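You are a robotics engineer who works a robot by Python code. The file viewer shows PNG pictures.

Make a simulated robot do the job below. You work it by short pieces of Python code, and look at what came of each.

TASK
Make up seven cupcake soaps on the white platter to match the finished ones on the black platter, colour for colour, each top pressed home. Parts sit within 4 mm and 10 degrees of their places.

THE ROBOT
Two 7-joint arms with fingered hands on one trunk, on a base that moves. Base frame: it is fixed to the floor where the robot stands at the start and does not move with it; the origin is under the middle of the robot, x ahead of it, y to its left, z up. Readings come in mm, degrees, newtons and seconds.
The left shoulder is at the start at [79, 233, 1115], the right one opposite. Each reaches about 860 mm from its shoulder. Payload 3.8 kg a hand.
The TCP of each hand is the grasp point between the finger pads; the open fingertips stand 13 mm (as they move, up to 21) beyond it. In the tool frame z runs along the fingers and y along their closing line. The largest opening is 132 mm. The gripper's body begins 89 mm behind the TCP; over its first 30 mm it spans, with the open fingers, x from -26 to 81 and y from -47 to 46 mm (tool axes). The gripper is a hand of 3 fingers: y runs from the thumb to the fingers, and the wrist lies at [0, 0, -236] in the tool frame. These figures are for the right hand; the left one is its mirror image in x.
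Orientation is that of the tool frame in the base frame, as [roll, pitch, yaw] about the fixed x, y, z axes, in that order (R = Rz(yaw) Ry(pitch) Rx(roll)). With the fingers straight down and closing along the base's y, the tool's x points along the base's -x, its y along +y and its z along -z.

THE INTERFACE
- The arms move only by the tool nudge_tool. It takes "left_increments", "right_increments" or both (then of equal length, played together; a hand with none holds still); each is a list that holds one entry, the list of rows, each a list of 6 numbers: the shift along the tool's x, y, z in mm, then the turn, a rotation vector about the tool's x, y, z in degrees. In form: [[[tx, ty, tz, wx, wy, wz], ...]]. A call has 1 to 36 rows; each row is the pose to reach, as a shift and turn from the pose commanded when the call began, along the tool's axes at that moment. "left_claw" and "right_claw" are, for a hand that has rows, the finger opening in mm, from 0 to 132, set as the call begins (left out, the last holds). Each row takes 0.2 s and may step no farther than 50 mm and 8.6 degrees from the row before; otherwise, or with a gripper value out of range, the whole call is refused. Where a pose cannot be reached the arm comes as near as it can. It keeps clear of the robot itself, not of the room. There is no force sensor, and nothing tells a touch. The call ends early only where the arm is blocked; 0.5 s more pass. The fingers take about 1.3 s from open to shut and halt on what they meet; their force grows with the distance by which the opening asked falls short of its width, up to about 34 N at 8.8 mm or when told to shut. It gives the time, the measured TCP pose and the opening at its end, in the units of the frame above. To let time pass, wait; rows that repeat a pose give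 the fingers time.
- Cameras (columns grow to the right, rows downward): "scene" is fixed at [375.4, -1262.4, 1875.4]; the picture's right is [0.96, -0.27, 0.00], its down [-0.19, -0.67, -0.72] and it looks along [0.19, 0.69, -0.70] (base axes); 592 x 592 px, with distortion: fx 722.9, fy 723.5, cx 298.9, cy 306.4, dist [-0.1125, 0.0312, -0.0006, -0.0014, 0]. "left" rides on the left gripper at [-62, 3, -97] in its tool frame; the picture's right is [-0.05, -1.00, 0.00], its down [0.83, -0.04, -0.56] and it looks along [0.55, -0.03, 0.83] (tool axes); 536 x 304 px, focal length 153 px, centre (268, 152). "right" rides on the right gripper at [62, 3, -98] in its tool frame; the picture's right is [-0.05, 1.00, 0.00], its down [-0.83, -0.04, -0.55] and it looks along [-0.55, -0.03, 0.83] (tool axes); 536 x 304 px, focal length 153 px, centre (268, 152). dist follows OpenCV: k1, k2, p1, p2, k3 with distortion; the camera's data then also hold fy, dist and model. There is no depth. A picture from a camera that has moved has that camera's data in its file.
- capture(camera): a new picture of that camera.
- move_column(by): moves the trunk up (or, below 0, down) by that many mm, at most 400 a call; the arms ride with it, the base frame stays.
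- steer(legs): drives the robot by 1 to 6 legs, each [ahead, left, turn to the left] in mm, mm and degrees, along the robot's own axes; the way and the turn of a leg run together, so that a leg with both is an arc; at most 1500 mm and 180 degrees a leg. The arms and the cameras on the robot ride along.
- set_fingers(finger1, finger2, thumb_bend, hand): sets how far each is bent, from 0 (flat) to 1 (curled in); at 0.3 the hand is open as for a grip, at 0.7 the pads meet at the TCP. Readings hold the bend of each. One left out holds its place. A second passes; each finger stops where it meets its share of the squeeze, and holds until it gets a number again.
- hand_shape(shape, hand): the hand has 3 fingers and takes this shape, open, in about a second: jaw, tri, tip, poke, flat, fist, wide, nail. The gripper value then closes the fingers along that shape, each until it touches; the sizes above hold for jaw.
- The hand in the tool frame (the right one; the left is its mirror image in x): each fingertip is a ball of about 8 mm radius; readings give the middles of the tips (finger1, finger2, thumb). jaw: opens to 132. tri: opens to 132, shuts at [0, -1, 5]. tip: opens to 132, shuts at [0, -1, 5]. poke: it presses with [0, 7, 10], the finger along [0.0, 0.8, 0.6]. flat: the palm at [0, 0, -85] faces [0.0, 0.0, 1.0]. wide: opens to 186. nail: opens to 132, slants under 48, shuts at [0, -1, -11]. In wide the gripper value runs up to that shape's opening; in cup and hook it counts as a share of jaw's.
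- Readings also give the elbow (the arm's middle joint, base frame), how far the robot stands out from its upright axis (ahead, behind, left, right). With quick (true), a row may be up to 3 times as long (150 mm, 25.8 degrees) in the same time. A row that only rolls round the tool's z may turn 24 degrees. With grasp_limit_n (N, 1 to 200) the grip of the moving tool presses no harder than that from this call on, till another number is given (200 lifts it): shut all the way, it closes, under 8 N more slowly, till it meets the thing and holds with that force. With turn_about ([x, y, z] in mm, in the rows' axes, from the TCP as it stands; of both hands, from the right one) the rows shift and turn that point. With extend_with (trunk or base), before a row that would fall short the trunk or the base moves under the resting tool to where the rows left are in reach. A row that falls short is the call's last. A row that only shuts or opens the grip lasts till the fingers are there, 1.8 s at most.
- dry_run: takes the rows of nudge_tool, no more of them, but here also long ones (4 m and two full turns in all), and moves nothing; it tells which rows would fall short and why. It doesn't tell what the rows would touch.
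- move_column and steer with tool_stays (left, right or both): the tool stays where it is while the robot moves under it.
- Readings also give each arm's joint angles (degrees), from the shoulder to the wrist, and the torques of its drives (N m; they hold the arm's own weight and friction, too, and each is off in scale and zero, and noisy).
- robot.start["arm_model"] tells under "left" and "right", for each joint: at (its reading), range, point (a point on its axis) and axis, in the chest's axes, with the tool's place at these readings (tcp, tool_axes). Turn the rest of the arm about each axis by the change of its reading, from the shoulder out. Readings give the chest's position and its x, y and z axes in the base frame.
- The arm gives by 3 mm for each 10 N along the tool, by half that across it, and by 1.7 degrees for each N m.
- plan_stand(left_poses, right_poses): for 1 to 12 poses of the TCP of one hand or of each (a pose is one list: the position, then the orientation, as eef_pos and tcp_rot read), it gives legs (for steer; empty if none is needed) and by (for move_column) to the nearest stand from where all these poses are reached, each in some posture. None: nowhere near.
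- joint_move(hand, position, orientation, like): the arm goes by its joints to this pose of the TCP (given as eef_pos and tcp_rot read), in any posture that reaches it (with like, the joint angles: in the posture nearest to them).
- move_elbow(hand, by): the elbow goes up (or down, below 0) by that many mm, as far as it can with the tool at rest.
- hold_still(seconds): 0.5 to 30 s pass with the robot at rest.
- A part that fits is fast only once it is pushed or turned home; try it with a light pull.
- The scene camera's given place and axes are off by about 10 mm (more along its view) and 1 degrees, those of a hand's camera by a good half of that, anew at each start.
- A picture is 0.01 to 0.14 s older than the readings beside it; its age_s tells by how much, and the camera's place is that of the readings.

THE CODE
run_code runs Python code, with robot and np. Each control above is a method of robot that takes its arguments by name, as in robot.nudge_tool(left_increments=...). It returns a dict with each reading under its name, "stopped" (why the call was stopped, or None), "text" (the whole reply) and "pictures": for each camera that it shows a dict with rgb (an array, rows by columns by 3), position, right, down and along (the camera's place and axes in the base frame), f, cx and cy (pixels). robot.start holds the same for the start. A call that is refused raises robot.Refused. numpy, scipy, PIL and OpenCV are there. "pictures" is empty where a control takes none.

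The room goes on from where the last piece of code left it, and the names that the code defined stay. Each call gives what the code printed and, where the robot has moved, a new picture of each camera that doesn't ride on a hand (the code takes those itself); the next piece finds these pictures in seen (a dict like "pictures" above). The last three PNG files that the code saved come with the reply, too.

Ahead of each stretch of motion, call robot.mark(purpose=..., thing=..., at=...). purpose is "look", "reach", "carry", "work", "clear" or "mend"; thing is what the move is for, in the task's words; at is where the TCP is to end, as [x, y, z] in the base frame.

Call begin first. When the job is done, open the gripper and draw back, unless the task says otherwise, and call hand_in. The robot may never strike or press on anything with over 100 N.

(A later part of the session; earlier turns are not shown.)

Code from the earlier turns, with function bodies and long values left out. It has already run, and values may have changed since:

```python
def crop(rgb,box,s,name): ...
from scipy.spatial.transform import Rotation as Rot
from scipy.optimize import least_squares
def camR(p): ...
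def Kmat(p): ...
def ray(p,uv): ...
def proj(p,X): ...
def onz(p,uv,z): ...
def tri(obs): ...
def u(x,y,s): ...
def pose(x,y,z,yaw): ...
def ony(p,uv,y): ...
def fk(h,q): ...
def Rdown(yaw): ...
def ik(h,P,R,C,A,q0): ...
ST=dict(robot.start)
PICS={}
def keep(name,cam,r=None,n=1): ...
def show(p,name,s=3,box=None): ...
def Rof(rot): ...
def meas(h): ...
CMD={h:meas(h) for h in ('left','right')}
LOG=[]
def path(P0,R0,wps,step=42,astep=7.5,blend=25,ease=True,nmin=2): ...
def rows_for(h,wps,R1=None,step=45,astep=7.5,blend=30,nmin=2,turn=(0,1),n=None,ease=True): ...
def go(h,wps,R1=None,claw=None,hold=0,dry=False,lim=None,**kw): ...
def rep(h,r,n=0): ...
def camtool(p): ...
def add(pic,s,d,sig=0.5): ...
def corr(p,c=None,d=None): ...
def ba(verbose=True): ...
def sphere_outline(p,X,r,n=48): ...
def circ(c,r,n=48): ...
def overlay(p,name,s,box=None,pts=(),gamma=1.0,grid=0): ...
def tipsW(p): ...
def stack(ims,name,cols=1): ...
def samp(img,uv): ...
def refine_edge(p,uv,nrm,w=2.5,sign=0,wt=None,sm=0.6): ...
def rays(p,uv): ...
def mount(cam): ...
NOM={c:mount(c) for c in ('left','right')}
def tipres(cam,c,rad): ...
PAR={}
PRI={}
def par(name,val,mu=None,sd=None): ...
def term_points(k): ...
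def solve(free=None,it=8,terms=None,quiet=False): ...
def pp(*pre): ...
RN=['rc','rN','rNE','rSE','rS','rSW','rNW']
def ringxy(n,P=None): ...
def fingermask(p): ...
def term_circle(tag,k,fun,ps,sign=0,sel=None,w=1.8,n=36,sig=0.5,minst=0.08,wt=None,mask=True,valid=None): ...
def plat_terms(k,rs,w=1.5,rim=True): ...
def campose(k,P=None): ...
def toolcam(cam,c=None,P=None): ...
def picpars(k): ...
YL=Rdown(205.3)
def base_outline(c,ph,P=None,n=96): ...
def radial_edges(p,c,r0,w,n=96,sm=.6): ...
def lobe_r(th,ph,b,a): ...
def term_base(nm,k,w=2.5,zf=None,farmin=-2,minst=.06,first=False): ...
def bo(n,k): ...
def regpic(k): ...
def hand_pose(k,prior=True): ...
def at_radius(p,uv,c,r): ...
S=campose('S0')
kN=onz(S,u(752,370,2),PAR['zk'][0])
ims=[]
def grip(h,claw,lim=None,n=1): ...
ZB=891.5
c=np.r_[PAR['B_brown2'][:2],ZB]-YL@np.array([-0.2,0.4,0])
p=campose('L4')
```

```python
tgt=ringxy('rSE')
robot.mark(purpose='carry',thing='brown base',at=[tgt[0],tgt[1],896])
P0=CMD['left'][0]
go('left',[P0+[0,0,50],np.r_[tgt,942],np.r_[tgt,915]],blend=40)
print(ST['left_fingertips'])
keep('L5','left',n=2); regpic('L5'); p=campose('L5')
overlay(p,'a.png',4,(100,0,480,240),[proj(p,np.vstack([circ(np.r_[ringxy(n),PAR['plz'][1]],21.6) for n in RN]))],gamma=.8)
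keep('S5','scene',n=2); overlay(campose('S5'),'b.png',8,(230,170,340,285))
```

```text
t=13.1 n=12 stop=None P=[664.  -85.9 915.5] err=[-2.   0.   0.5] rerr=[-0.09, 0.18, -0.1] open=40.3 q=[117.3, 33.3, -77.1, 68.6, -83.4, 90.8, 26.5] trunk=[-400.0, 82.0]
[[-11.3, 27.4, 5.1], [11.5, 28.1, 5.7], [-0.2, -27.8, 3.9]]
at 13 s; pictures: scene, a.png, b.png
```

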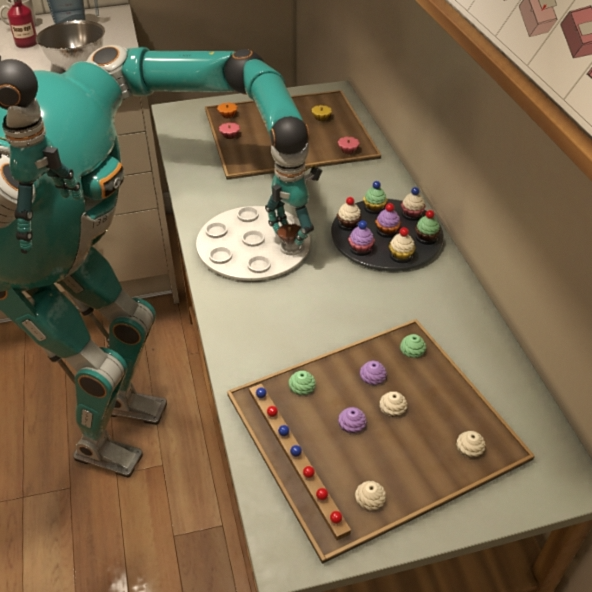

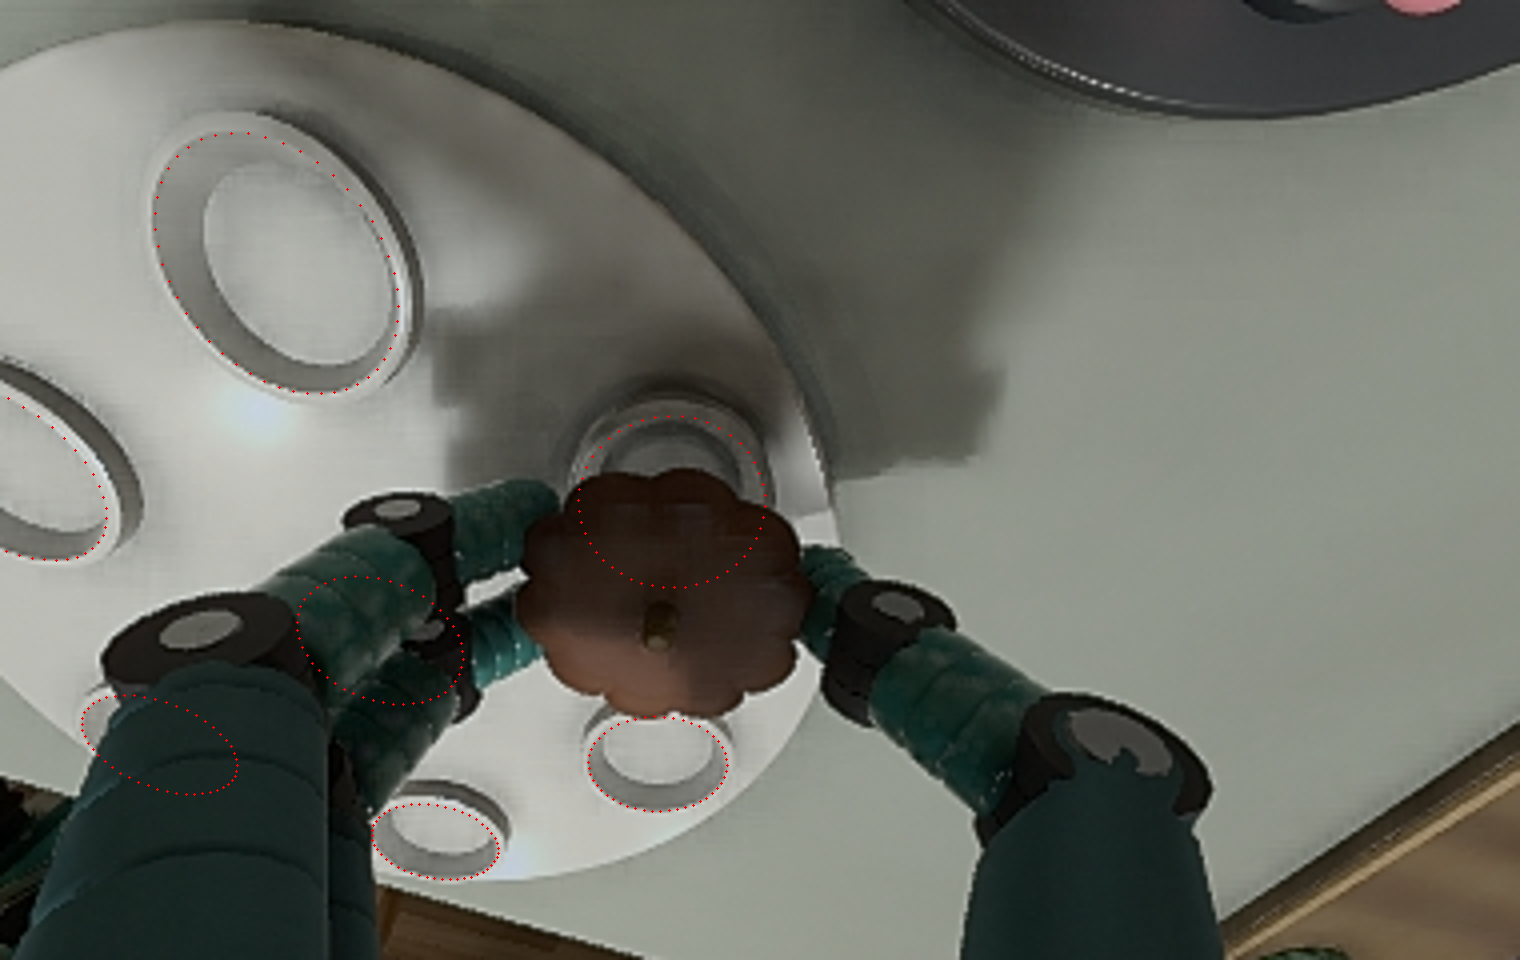

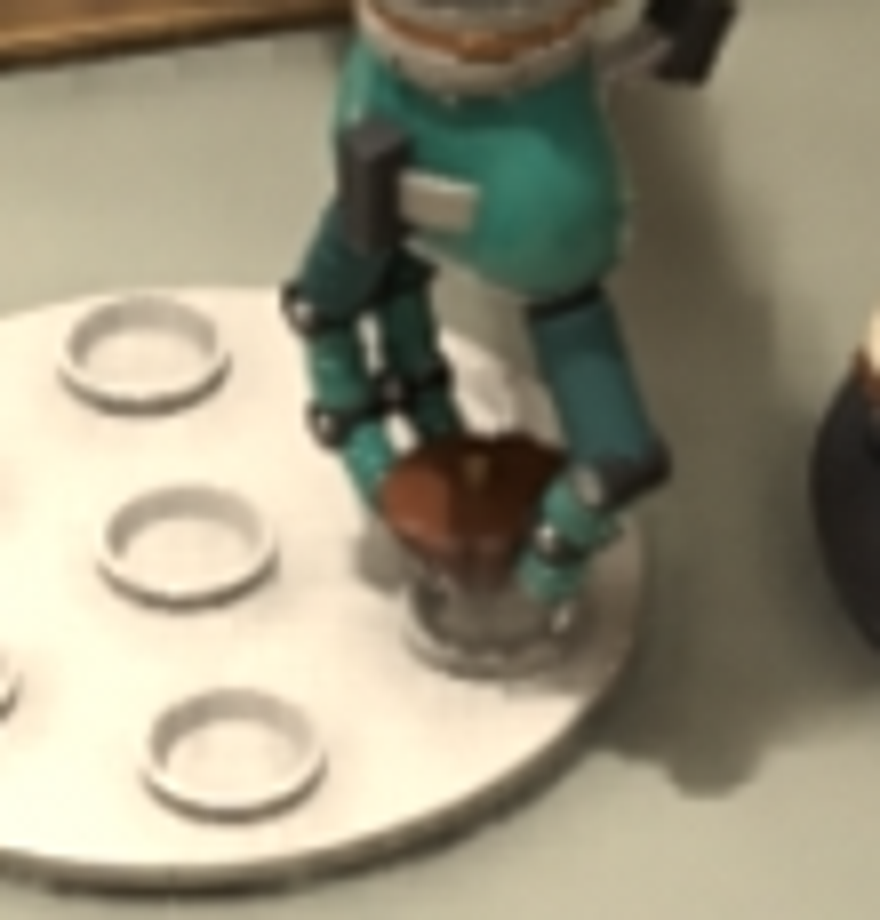

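```python
def fit_held_base(k,ph0=None,x0=(0,0,2.5),w=(4,2,1.5),name=None,peg=None,verbose=True):
    """pose of the top face of the base relative to the TCP, in world axes"""
    p=campose(k); T,R=hand_pose(k,False); b,a,_=PAR['bshape']; t=np.linspace(0,2*np.pi,140,endpoint=False); hp=PAR['zpeg'][0]-PAR['bshape'][2]
    x=np.array([*x0,0,0,0.])
    def frame(x): return T+x[:3],Rot.from_rotvec([x[3],x[4],0],degrees=True).as_matrix()
    def res(x,e):
        c,Q=frame(x); v=rays(p,e); n=Q[:,2]; Y=p['position']+v*(((c-p['position'])@n)/(v@n))[:,None]; D=(Y-c)@Q
        return np.linalg.norm(D[:,:2],axis=1)-lobe_r(np.arctan2(D[:,1],D[:,0]),x[5],b,a)
    for i,wi in enumerate(w):
        c,Q=frame(x); D=np.stack([np.cos(t),np.sin(t),0*t],1)@Q.T; r=(np.full(len(t),b+.6*a) if i==0 else lobe_r(t,x[5],b,a))[:,None]
        uv=proj(p,c+D*r); nr=proj(p,c+D*(r+.1))-uv; nr/=np.linalg.norm(nr,axis=1)[:,None]
        e,st=refine_edge(p,uv,nr,wi,0); e=e[st>.06]
        if i==0:
            sc_=[]
            for ph in np.arange(0,36,1.):
                x[5]=ph; r_=res(x,e); sc_.append(np.sum(np.minimum((r_[2:]-r_[:-2])**2,1.5)))
            x[5]=np.argmin(sc_)
        def f(x):
            ex=[] if peg is None else (proj(p,frame(x)[0]+frame(x)[1][:,2]*hp)[0]-peg)/.15
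            return np.r_[res(x,e)/.5,x[3:5]/5,ex]
        s=least_squares(f,x,loss='cauchy'); x=s.x
    sd=np.sqrt(np.diag(np.linalg.inv(s.jac.T@s.jac)))
    c,Q=frame(x); bot=c-Q[:,2]*24.3
    if verbose: print('held',np.round(x,1),'+-',np.round(sd,1),'tool',R.T@x[:3],'rms',np.sqrt(np.median(res(x,e)**2)).round(2),'bottom-TCP',bot-T,'TCP',T)
    if name:
        D=np.stack([np.cos(t),np.sin(t),0*t],1)@Q.T
        overlay(p,name,8,(215,100,320,200),[proj(p,c+D*lobe_r(t,x[5],b,a)[:,None]),e,proj(p,c+Q[:,2]*hp)],gamma=.6)
    return x,bot-T,T
plat_terms('L5',['rNE','rS','rSW']); plat_terms('L5',['rNE','rS','rSW'])
term_base('brown1','L4',2)
solve(); pp('cal_left','z','pl','bs')
x,bo_,T=fit_held_base('L5',x0=(-2,-1,3),name='a.png')
x4=fit_held_base('L4',x0=(-2,-1,3))
print(ringxy('rSE'),T+bo_)
```

```text
cal_left [2.49, 0.78, 0.29, 0.14, 0.31, 0.16] +- [0.32, 0.41, 0.73, 0.08, 0.06, 0.06]
zring [877.84] +- [1.0]
zberry [891.87] +- [0.94]
zk [939.86] +- [1.32]
zrim [867.84] +- [0.92]
plat [593.47, -35.7, 87.95, 85.42] +- [0.35, 0.31, 0.11, 0.07]
plz [873.97, 882.51] +- [0.79, 0.81]
plr [124.52, 18.13, 21.64] +- [0.14, 0.09, 0.12]
bshape [25.29, 2.64, 894.09] +- [0.13, 0.12, 0.86]
zpeg [902.88] +- [0.87]
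held [-1.5  0.2  4.8 -3.7 -1.4 15.4] +- [0.2 0.1 0.4 0.5 0.5 0.4] tool [ 1.3  0.8 -4.8] rms 0.19 bottom-TCP [ -1.   -1.4 -19.4] TCP [664.5 -86.3 915.9]
held [-1.3  0.5  5.4 -4.2 -1.4 15.2] +- [0.2 0.1 0.4 0.5 0.5 0.4] tool [ 1.   1.  -5.4] rms 0.2 bottom-TCP [ -0.7  -1.2 -18.8] TCP [779.6 274.4 891.1]
[665.9 -85.6] [663.5 -87.6 896.4]
at 13 s; pictures: a.png
```

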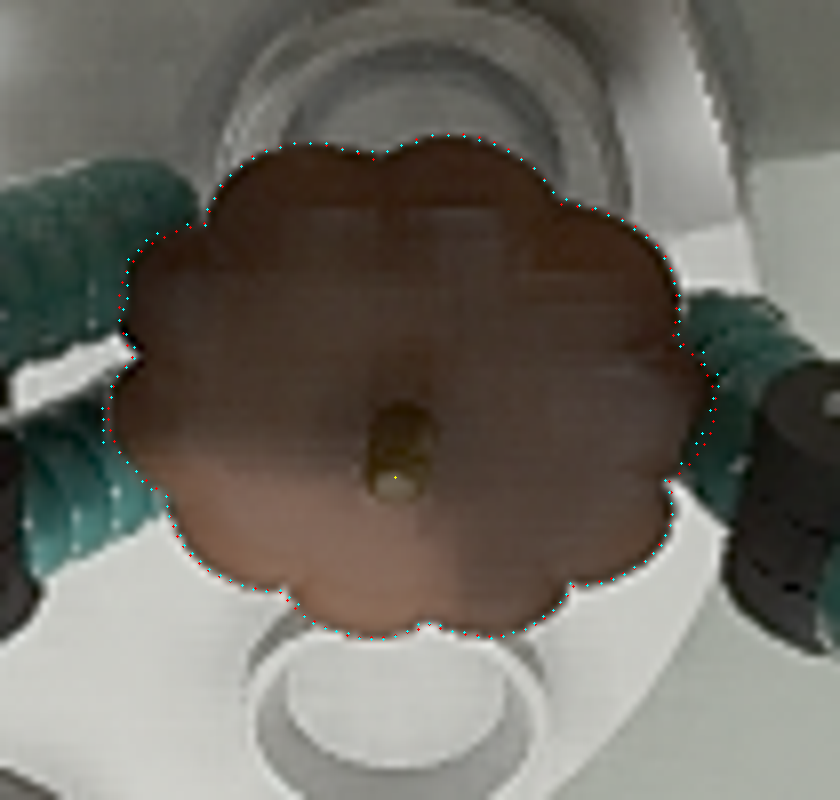

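```python
def release_go(h,claw,wps,R1=None,pre=1,**kw):
    rows,end=rows_for(h,wps,R1,**kw); rows=[[0.]*6]*pre+rows
    r=robot.nudge_tool(**{h+'_increments':[rows],h+'_claw':claw}); ST.update(r); CMD[h]=end; rep(h,r,len(rows)); return r
def lower_base(ring,x,bo_,T):
    d=np.r_[ringxy(ring),PAR['plz'][0]+17*np.sin(np.radians(np.hypot(x[3],x[4])))*0.6]-(T+bo_); P0=CMD['left'][0]; print('shift',d)
    assert np.hypot(d[0],d[1])<7 and -30<d[2]<-10
    go('left',[P0+[d[0],d[1],d[2]*.4],P0+d],nmin=4,blend=4)
lower_base('rSE',x,bo_,T)
keep('L6','left',n=2); regpic('L6'); x6=fit_held_base('L6',x0=x[:3]); print(x6[2]+x6[1],ringxy('rSE'))
robot.mark(purpose='clear',thing='brown base',at=list(CMD['left'][0]+[0,0,42]))
release_go('left',70,[CMD['left'][0]+[0,0,42]])
keep('L7','left',n=2); regpic('L7'); x7=fit_held_base('L7',x0=np.r_[ringxy('rSE'),898.5]-hand_pose('L7')[0]); print(x7[2]+x7[0][:3])
overlay(PICS['L7'],'a.png',4,(100,0,480,240),gamma=.8)
```

```text
shift [  2.4   2.  -21.8]
t=14.2 n=4 stop=None P=[668.7 -83.6 891.8] err=[ 0.3  0.3 -1.4] rerr=[-0.18, 0.14, -0.1] open=36.4 q=[115.3, 33.4, -77.9, 69.2, -84.6, 88.8, 26.3] trunk=[-400.0, 82.0]
held [-0.8 -0.2 11.1  1.5  0.6 29. ] +- [0.3 0.2 0.5 0.8 0.7 0.7] tool [  0.8   0.1 -11.1] rms 0.35 bottom-TCP [ -1.    0.4 -13.2] TCP [668.9 -83.8 892.5]
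[667.9 -83.4 879.3] [665.9 -85.6]
t=16.3 n=3 stop=None P=[669.  -82.2 936.1] err=[0.6 1.7 0.9] rerr=[-0.18, 0.14, -0.1] open=69.1 q=[118.7, 34.1, -76.2, 68.0, -82.5, 92.6, 25.7] trunk=[-400.0, 82.0]
held [ -3.1  -2.5 -37.7   0.1   0.4  18.5] +- [0.2 0.1 0.4 0.6 0.6 0.4] tool [ 3.8 -0.9 37.8] rms 0.18 bottom-TCP [ -3.3  -2.5 -62. ] TCP [668.9 -82.8 935.4]
[665.8 -85.3 897.7]
at 16 s; pictures: scene, a.png
```

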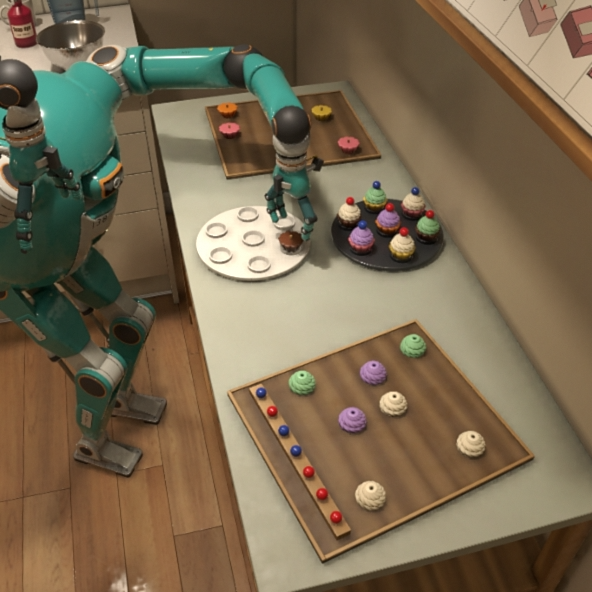

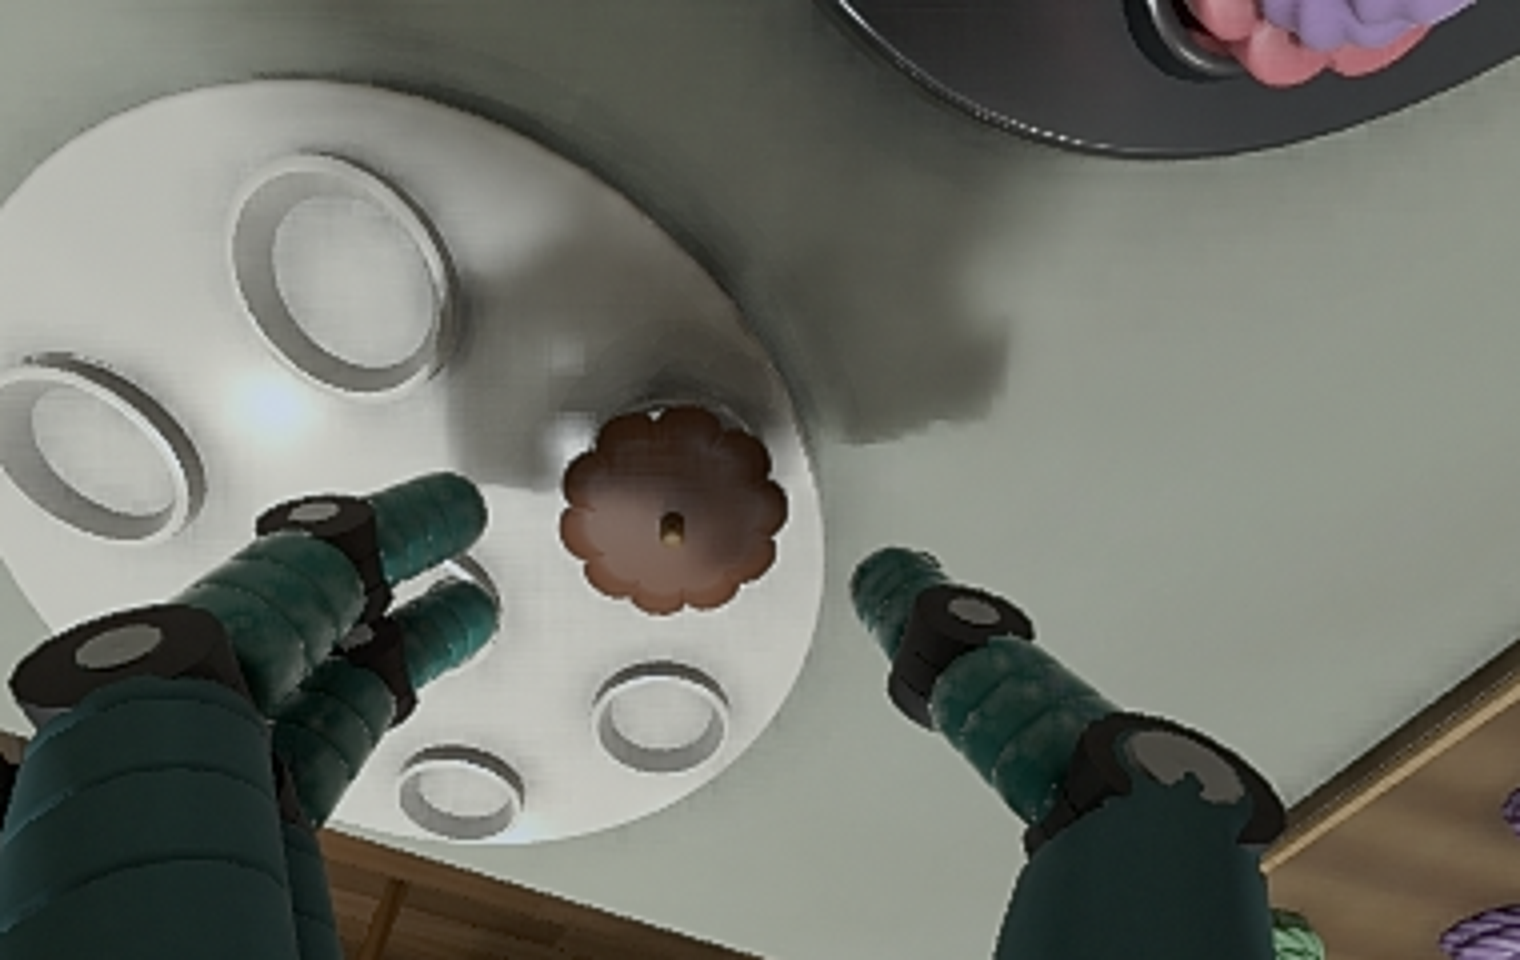

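```python
x6=fit_held_base('L6',x0=(-3,-1.5,5.5),w=(3,2,1.5),name='a.png'); print(x6[2]+x6[0][:3])
for k in ('L3','L4','L5','L6','L7'): print(k,PICS[k]['tcp'],hand_pose(k)[0],2*hand_pose(k)[0]-PICS[k]['tcp'],PICS[k]['tips'].tolist())
for h,c,P,R,q in LOG: print(c[0],P-c[0])
```

```text
held [-1.7 -0.9  9.  -3.9  3.5 26.9] +- [0.2 0.2 0.5 0.9 0.7 0.6] tool [ 2.  -0.1 -9. ] rms 0.32 bottom-TCP [ -3.2  -2.6 -15.2] TCP [668.9 -83.8 892.5]
[667.2 -84.7 901.6]
L3 [780.6 276.5 931. ] [780.5 276.5 930. ] [780.4 276.4 929.1] [[-12.6, 45.5, 6.1], [12.2, 46.2, 5.8], [-0.5, -47.4, 4.1]]
L4 [779.  274.6 891.6] [779.3 274.1 891.2] [779.5 273.7 890.8] [[-11.3, 27.4, 5.1], [11.5, 28.1, 5.7], [-0.2, -27.8, 3.9]]
L5 [664.  -85.9 915.5] [664.5 -85.9 915.7] [665.  -86.  915.8] [[-11.3, 27.4, 5.1], [11.5, 28.1, 5.7], [-0.2, -27.8, 3.9]]
L6 [668.7 -83.6 891.8] [668.9 -83.8 892.5] [669.2 -84.  893.2] [[-12.1, 25.4, 4.3], [11.4, 24.6, 4.4], [-0.6, -24.2, 2.9]]
L7 [669.  -82.2 936.1] [668.9 -82.8 935.4] [668.9 -83.3 934.7] [[-12.0, 41.7, 4.2], [11.9, 43.1, 4.4], [0.5, -44.2, 4.4]]
[ 700.  130. 1025.] [-1.1 -0.8  1.9]
[780.5 276.5 930. ] [0.1 0.  1. ]
[779.4 273.7 891.5] [-0.5  0.9 -0.3]
[779.4 273.7 891.5] [-0.4  0.9  0.1]
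[666.  -85.9 915. ] [-2.   0.   0.5]
[668.4 -83.9 893.2] [ 0.3  0.3 -1.4]
[668.4 -83.9 935.2] [0.6 1.7 0.9]
at 16 s; pictures: a.png
```

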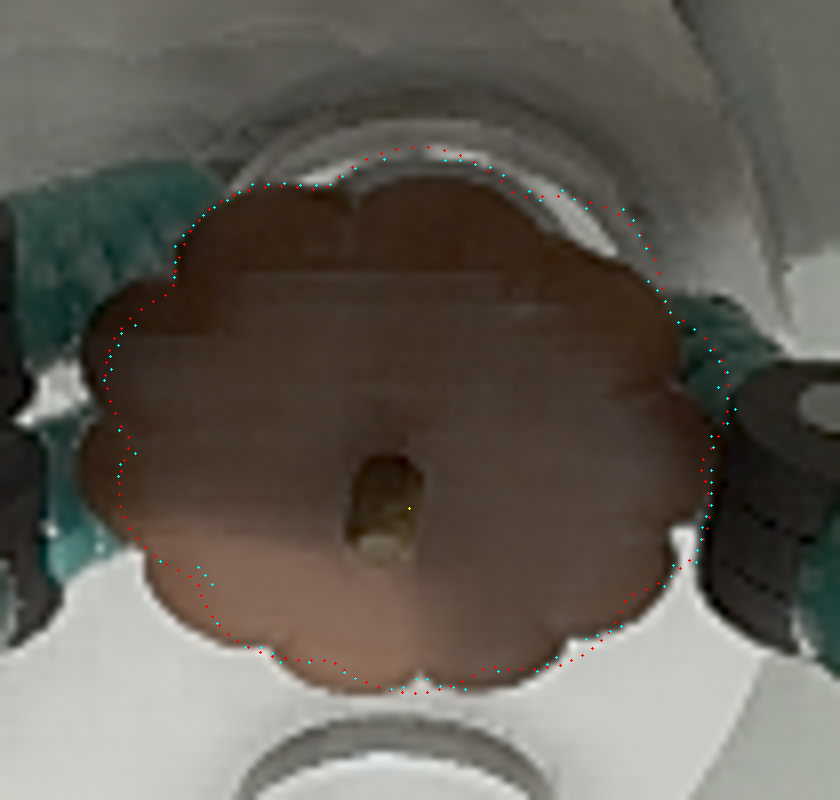

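```python
x6=fit_held_base('L6',x0=(-2,0.5,12),w=(3,2,1.5,1.5),name='a.png'); print(x6[2]+x6[0][:3],x6[2]+x6[1])
ims=[overlay(campose(k),None,7,(195,100,340,200),[proj(campose(k),circ(np.r_[ringxy('rSE'),PAR['plz'][1]],21.6))],gamma=.6) for k in ('L5','L6')]
stack(ims,'b.png')
```

```text
held [-2.1  1.3 12.5 -3.1 -1.2 16.2] +- [0.2 0.1 0.3 0.4 0.4 0.4] tool [  1.4   2.  -12.5] rms 0.18 bottom-TCP [ -1.6  -0.1 -11.8] TCP [668.9 -83.8 892.5]
[666.8 -82.5 905. ] [667.3 -83.9 880.8]
at 16 s; pictures: a.png, b.png
```

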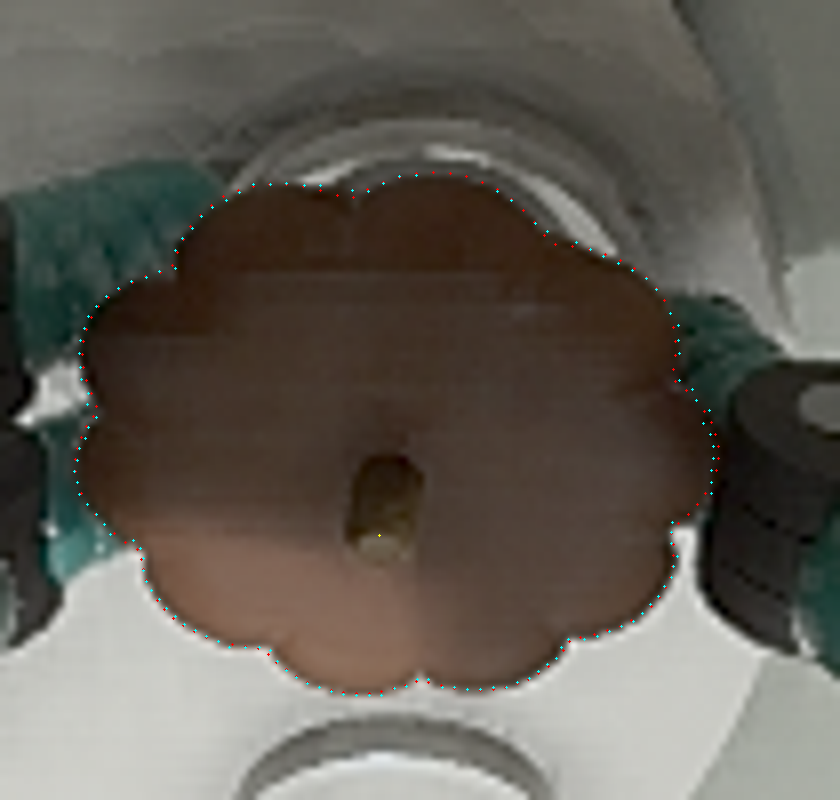

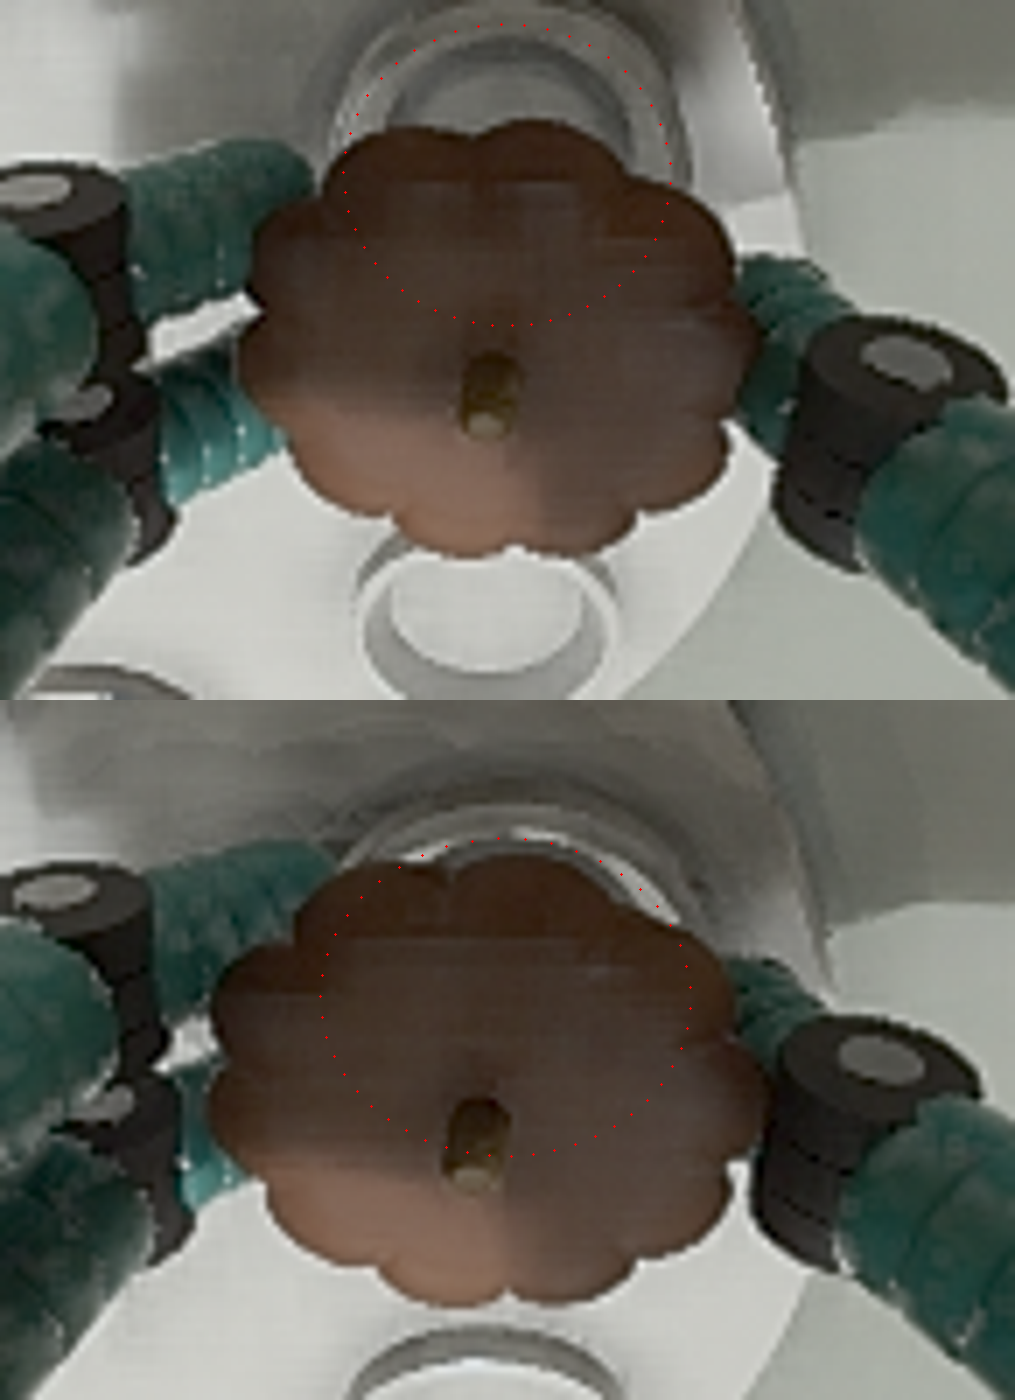

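```python
NP=[8]
def snap(cam,n=2):
    k=cam[0].upper()+str(NP[0]); NP[0]+=1; keep(k,cam,n=n); regpic(k); return k
par('zbtop',897.8,sd=3)
def placed_base(ring,k,x):
    T=hand_pose(k,False)[0]; par('B_'+ring,np.r_[T[:2]+x[:2],x[5]])
par('B_rSE',[665.8,-85.3,18.5])
def fetch_base(nm,thing,ring,off=(0,0),Y=YL):
    c=np.r_[PAR['B_'+nm][:2]+off,ZB]-Y@np.array([-0.2,0.4,0])
    robot.mark(purpose='reach',thing=thing,at=list(c))
    return c
def carry_base(ring,thing,Y=YL):
    k=snap('left'); best=None
    for z0 in (3,5.5,8):
        x,bo_,T=fit_held_base(k,x0=(-.5,0,z0),verbose=False); sc_=held_score(k,x)
        if best is None or sc_>best[0]: best=(sc_,x,bo_,T)
    _,x,bo_,T=best; print('in grip',x,bo_,round(best[0],2))
    tgt=ringxy(ring)-bo_[:2]
    robot.mark(purpose='carry',thing=thing,at=[tgt[0],tgt[1],894])
    P0=CMD['left'][0]
    go('left',[P0+[0,0,52],np.r_[tgt,945],np.r_[tgt,912]],Y,blend=35)
    k=snap('left'); x,bo_,T=fit_held_base(k,x0=x[:3],name='a.png'); print('off ring',(T+bo_)[:2]-ringxy(ring))
    return k,x,bo_,T
def held_score(k,x):
    p=campose(k); T,R=hand_pose(k,False); b,a,_=PAR['bshape']; t=np.linspace(0,2*np.pi,140,endpoint=False)
    Q=Rot.from_rotvec([x[3],x[4],0],degrees=True).as_matrix(); D=np.stack([np.cos(t),np.sin(t),0*t],1)@Q.T; r=lobe_r(t,x[5],b,a)[:,None]
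    img=np.log(p['rgb']+25); g=np.linalg.norm(samp(img,proj(p,T+x[:3]+D*(r+.7)))-samp(img,proj(p,T+x[:3]+D*(r-.7))),axis=1)
    return np.mean(np.sqrt(g))
c=fetch_base('brown1','brown base','rNW')
P0=CMD['left'][0]
go('left',[c+[0,0,50],c],blend=22)
grip('left',0,9)
k,x,bo_,T=carry_base('rNW','brown base')
overlay(campose(k),'b.png',4,(100,0,480,240),[proj(campose(k),np.vstack([circ(np.r_[ringxy(n),PAR['plz'][1]],21.6) for n in RN]))],gamma=.8)
```

```text
t=19.5 n=14 stop=None P=[796.  365.8 889.6] err=[-1.1  1.2 -1.9] rerr=[-0.22, 0.23, -0.1] open=69.1 q=[90.9, 101.6, -73.7, 101.0, -78.0, 79.2, -13.1] trunk=[-400.0, 82.0]
t=21.3 n=0 stop=None P=[795.9 365.8 889.7] err=[-1.2  1.2 -1.8] rerr=[-0.18, 0.14, -0.1] open=42.7 q=[91.0, 101.6, -73.7, 101.1, -78.1, 79.2, -13.1] trunk=[-400.0, 82.0]
[[-12.5, 29.6, 5.5], [12.0, 29.3, 5.4], [0.6, -29.3, 3.0]] [0.57, 0.57, 0.57]
in grip [-0.4  1.6  4.5 -2.2 -0.4 24.8] [ -0.2   0.6 -19.8] 0.7
t=24.5 n=14 stop=None P=[521.4  13.6 913.3] err=[0.1 0.  1.3] rerr=[-0.13, 0.05, 0.0] open=41.8 q=[116.5, 45.4, -76.3, 113.8, -81.7, 86.9, 59.6] trunk=[-400.0, 82.0]
held [-0.4  1.1  4.2 -2.1 -0.7 25.2] +- [0.2 0.1 0.3 0.4 0.5 0.4] tool [-0.1  1.2 -4.2] rms 0.18 bottom-TCP [ -0.2   0.2 -20. ] TCP [521.6  13.6 912.7]
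off ring [ 0.4 -0.4]
at 25 s; pictures: scene, a.png, b.png
```

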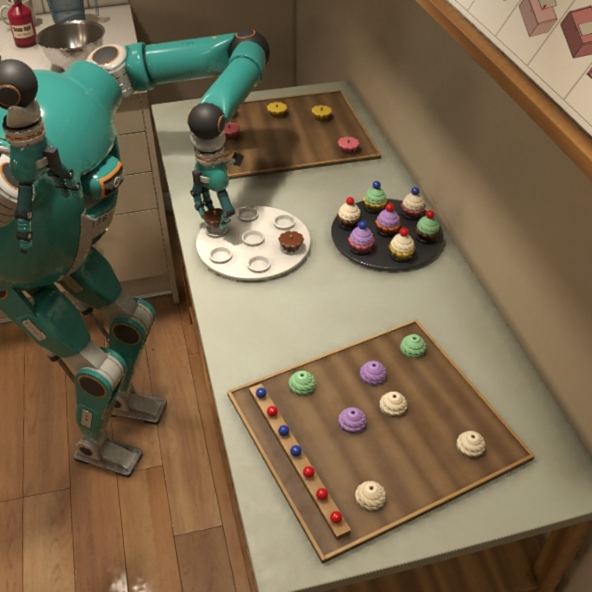

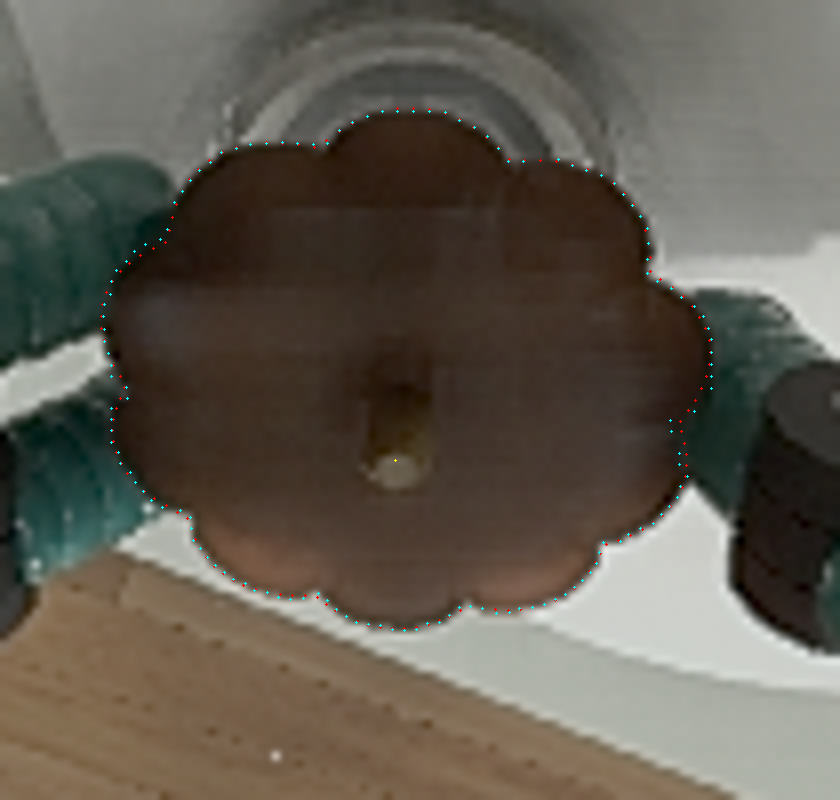

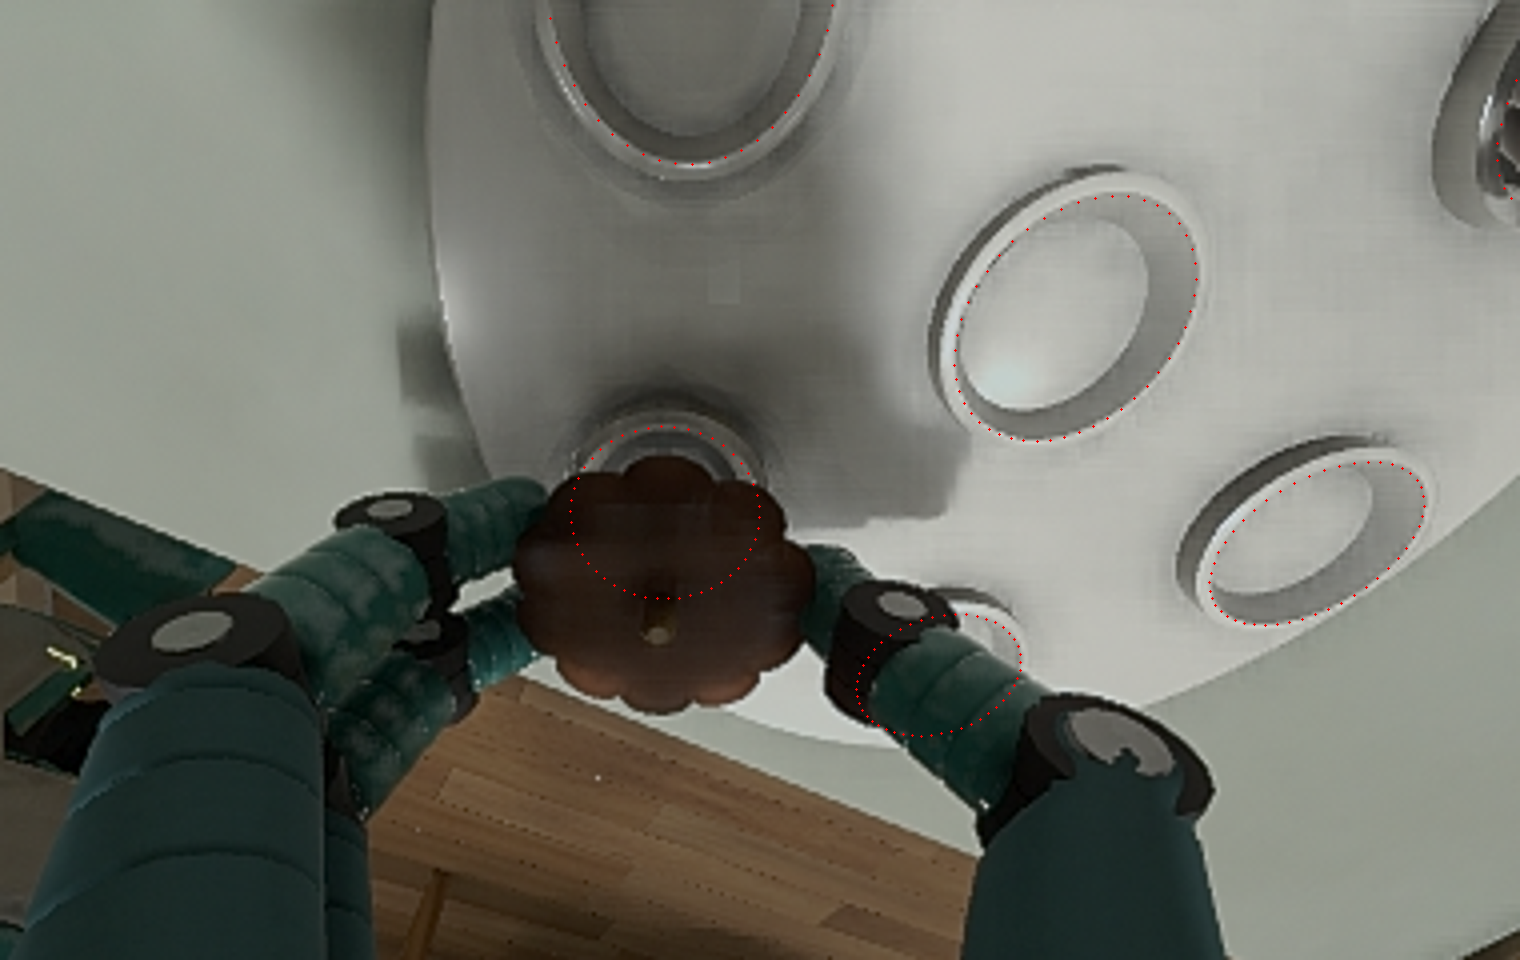

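```python
plat_terms(k,['rN','rc','rS']); solve(it=3); pp('plat','plz')
CMD['left']=(CMD['left'][0]+[0,0.2,0.6],Rot.from_rotvec([-.17,.15,-.07],degrees=True).as_matrix()@CMD['left'][1])
def lower_base(ring,x,bo_,T,Y=YL):
    P0=CMD['left'][0]; Te=0.55*P0+0.45*T
    d=np.r_[ringxy(ring),PAR['plz'][0]+.8+17*np.sin(np.radians(np.hypot(x[3],x[4])))*0.6]-(Te+bo_); print('shift',d)
    assert np.hypot(d[0],d[1])<6 and -30<d[2]<-10
    go('left',[P0+[d[0],d[1],d[2]*.4],P0+d],Y,nmin=3,blend=4)
    k=snap('left'); best=None
    for dz in (0,2.5,5,7.5):
        x2,b2,T2=fit_held_base(k,x0=x[:3]+[0,0,dz],verbose=False); s_=held_score(k,x2)
        if best is None or s_>best[0]: best=(s_,x2,b2,T2)
    _,x2,b2,T2=best; print('down: bottom off',T2+b2-np.r_[ringxy(ring),PAR['plz'][0]],'tilt',x2[3:5])
    assert np.linalg.norm((T2+b2)[:2]-ringxy(ring))<3.2
lower_base('rNW',x,bo_,T)
def next_base(nm,thing,ring,off=(0,0)):
    P0=CMD['left'][0]
    c=fetch_base(nm,thing,ring,off)
    release_go('left',70,[P0+[0,0,52],c+[0,0,52],c],YL,blend=20)
    grip('left',0,9)
    return carry_base(ring,thing)
k,x,bo_,T=next_base('pink1','pink base','rSW')
overlay(campose(k),'b.png',4,(100,0,480,240),[proj(campose(k),np.vstack([circ(np.r_[ringxy(n),PAR['plz'][1]],21.6) for n in RN]))],gamma=.8)
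```

```text
plat [593.65, -35.7, 87.97, 85.41] +- [0.34, 0.29, 0.11, 0.07]
plz [873.89, 882.39] +- [0.77, 0.79]
shift [ -0.    0.3 -17.5]
t=25.5 n=3 stop=None P=[521.   14.9 896.6] err=[-0.2  0.8  1.5] rerr=[0.36, -0.05, -0.1] open=41.4 q=[115.0, 44.6, -77.6, 114.1, -83.7, 86.0, 60.1] trunk=[-400.0, 82.0]
down: bottom off [0.1 0.7 2.6] tilt [-2.1 -0.9]
t=29.8 n=14 stop=None P=[628.2 415.2 894.5] err=[-1.3  1.6  3. ] rerr=[0.27, -0.1, -0.1] open=68.9 q=[97.7, 128.9, -84.1, 138.7, -79.0, 72.0, -3.2] trunk=[-400.0, 82.0]
t=31.3 n=0 stop=None P=[628.2 415.1 894.6] err=[-1.3  1.5  3.1] rerr=[0.36, -0.05, -0.1] open=44.7 q=[97.7, 129.0, -84.1, 138.8, -79.0, 72.1, -3.1] trunk=[-400.0, 82.0]
[[-12.2, 31.6, 4.6], [12.7, 30.7, 5.3], [0.6, -31.3, 3.1]] [0.56, 0.56, 0.57]
in grip [-0.1  1.2  1.7  0.9 -3.5 28.3] [  1.4   1.6 -22.6] 0.48
t=34.8 n=15 stop=None P=[514.2 -76.2 910.8] err=[ 1.4 -1.2 -1.2] rerr=[0.36, -0.05, -0.1] open=44.9 q=[118.7, 30.3, -77.1, 93.2, -82.6, 88.4, 54.2] trunk=[-400.0, 82.0]
held [ 1.   1.6  0.7 -0.5 -0.7 10.5] +- [0.2 0.1 0.3 0.5 0.5 0.4] tool [-1.6  1.  -0.7] rms 0.16 bottom-TCP [  1.3   1.4 -23.6] TCP [513.9 -76.4 911. ]
off ring [ 1.  -1.5]
at 35 s; pictures: scene, a.png, b.png
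```

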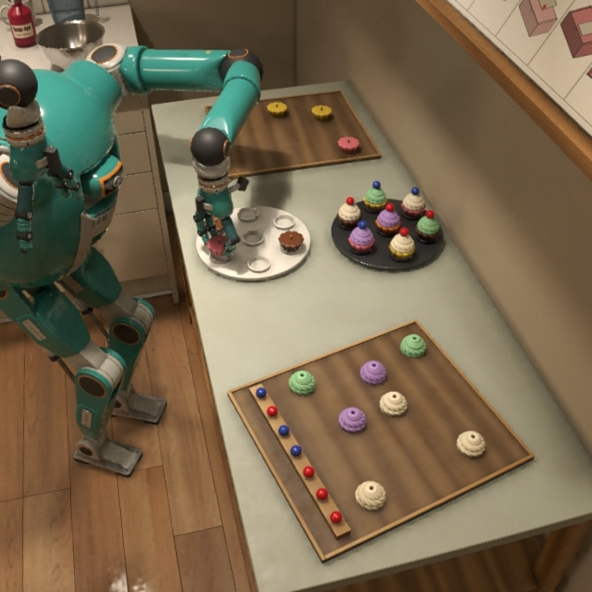

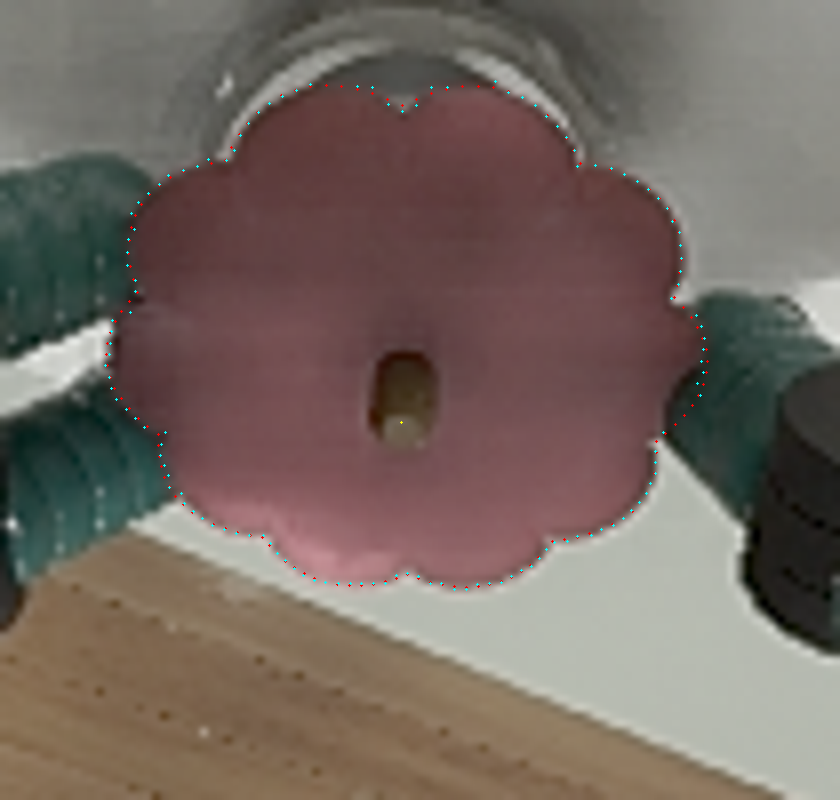

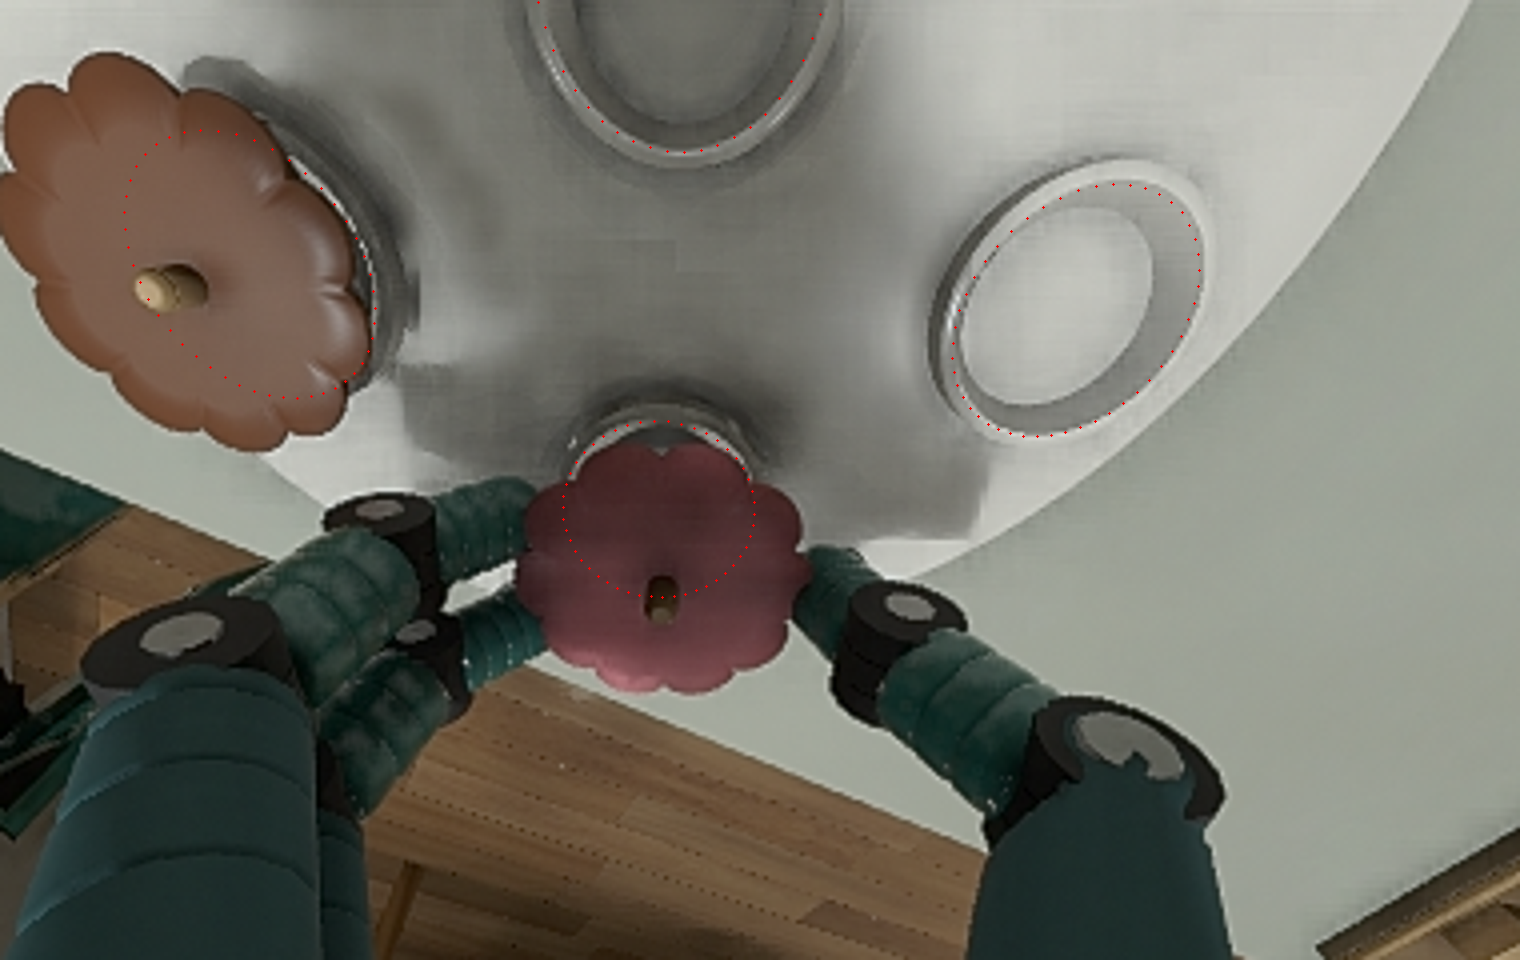

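```python
for k_,p in PICS.items():
    if p['cam']!='left' or k_ in('L0','L1','L2'): continue
    t,Rm=NOM['left']; Rc=Rot.from_matrix(camR(p)).as_matrix().T@Rm; Pc=p['position']-Rc@t
    cm=min([c for h,c,P,R,q in LOG],key=lambda c:np.linalg.norm(c[0]-p['tcp']))
    f=lambda R:np.round(Rot.from_matrix(R@YL.T).as_rotvec(degrees=True),2).tolist()
    print(k_,cm[0],'read',p['tcp']-cm[0],'cam',Pc-cm[0],'| read',f(Rof(p['rot'])),'cam',f(Rc))
r=robot.capture(camera='left'); print(r.keys()); print(r['pictures']['left']['position'],PICS[k]['position'])
```

```text
L3 [780.5 276.5 930. ] read [0.1 0.  1. ] cam [-0.1 -0.1 -0.9] | read [-0.22, 0.23, -0.1] cam [-0.15, -0.03, -0.09]
L4 [779.4 273.7 891.5] read [-0.4  0.9  0.1] cam [ 0.1 -0.  -0.7] | read [-0.18, 0.14, -0.1] cam [-0.16, 0.04, -0.08]
L5 [666.  -85.9 915. ] read [-2.   0.   0.5] cam [-1.  -0.1  0.8] | read [-0.09, 0.18, -0.1] cam [-0.08, 0.08, -0.07]
L6 [668.4 -83.9 893.2] read [ 0.3  0.3 -1.4] cam [ 0.8 -0.1 -0. ] | read [-0.18, 0.14, -0.1] cam [-0.16, 0.02, -0.1]
L7 [668.4 -83.9 935.2] read [0.6 1.7 0.9] cam [ 0.5  0.6 -0.5] | read [-0.18, 0.14, -0.1] cam [-0.2, -0.01, -0.16]
L8 [797.1 364.6 891.5] read [-1.2  1.2 -1.8] cam [-2.   0.4 -0.9] | read [-0.18, 0.14, -0.1] cam [-0.24, -0.03, -0.05]
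L9 [521.3  13.6 912. ] read [0.1 0.  1.3] cam [0.6 0.  0. ] | read [-0.13, 0.05, 0.0] cam [-0.11, 0.03, -0.13]
L10 [521.2  14.1 895.1] read [-0.2  0.8  1.5] cam [-0.2  0.7 -0.1] | read [0.36, -0.05, -0.1] cam [0.32, -0.1, -0.12]
L11 [629.5 413.6 891.5] read [-1.3  1.5  3.1] cam [-1.9  0.9  2.4] | read [0.36, -0.05, -0.1] cam [0.25, -0.09, -0.08]
L12 [512.8 -75.  912. ] read [ 1.4 -1.2 -1.2] cam [ 0.8 -1.5 -0.9] | read [0.36, -0.05, -0.1] cam [0.35, -0.13, -0.09]
dict_keys(['stopped', 'text', 'taken', 'pictures'])
[ 568.1  -46.6 1008.8] [ 568.1  -46.6 1008.8]
at 35 s; pictures: none, as the robot has not moved
```

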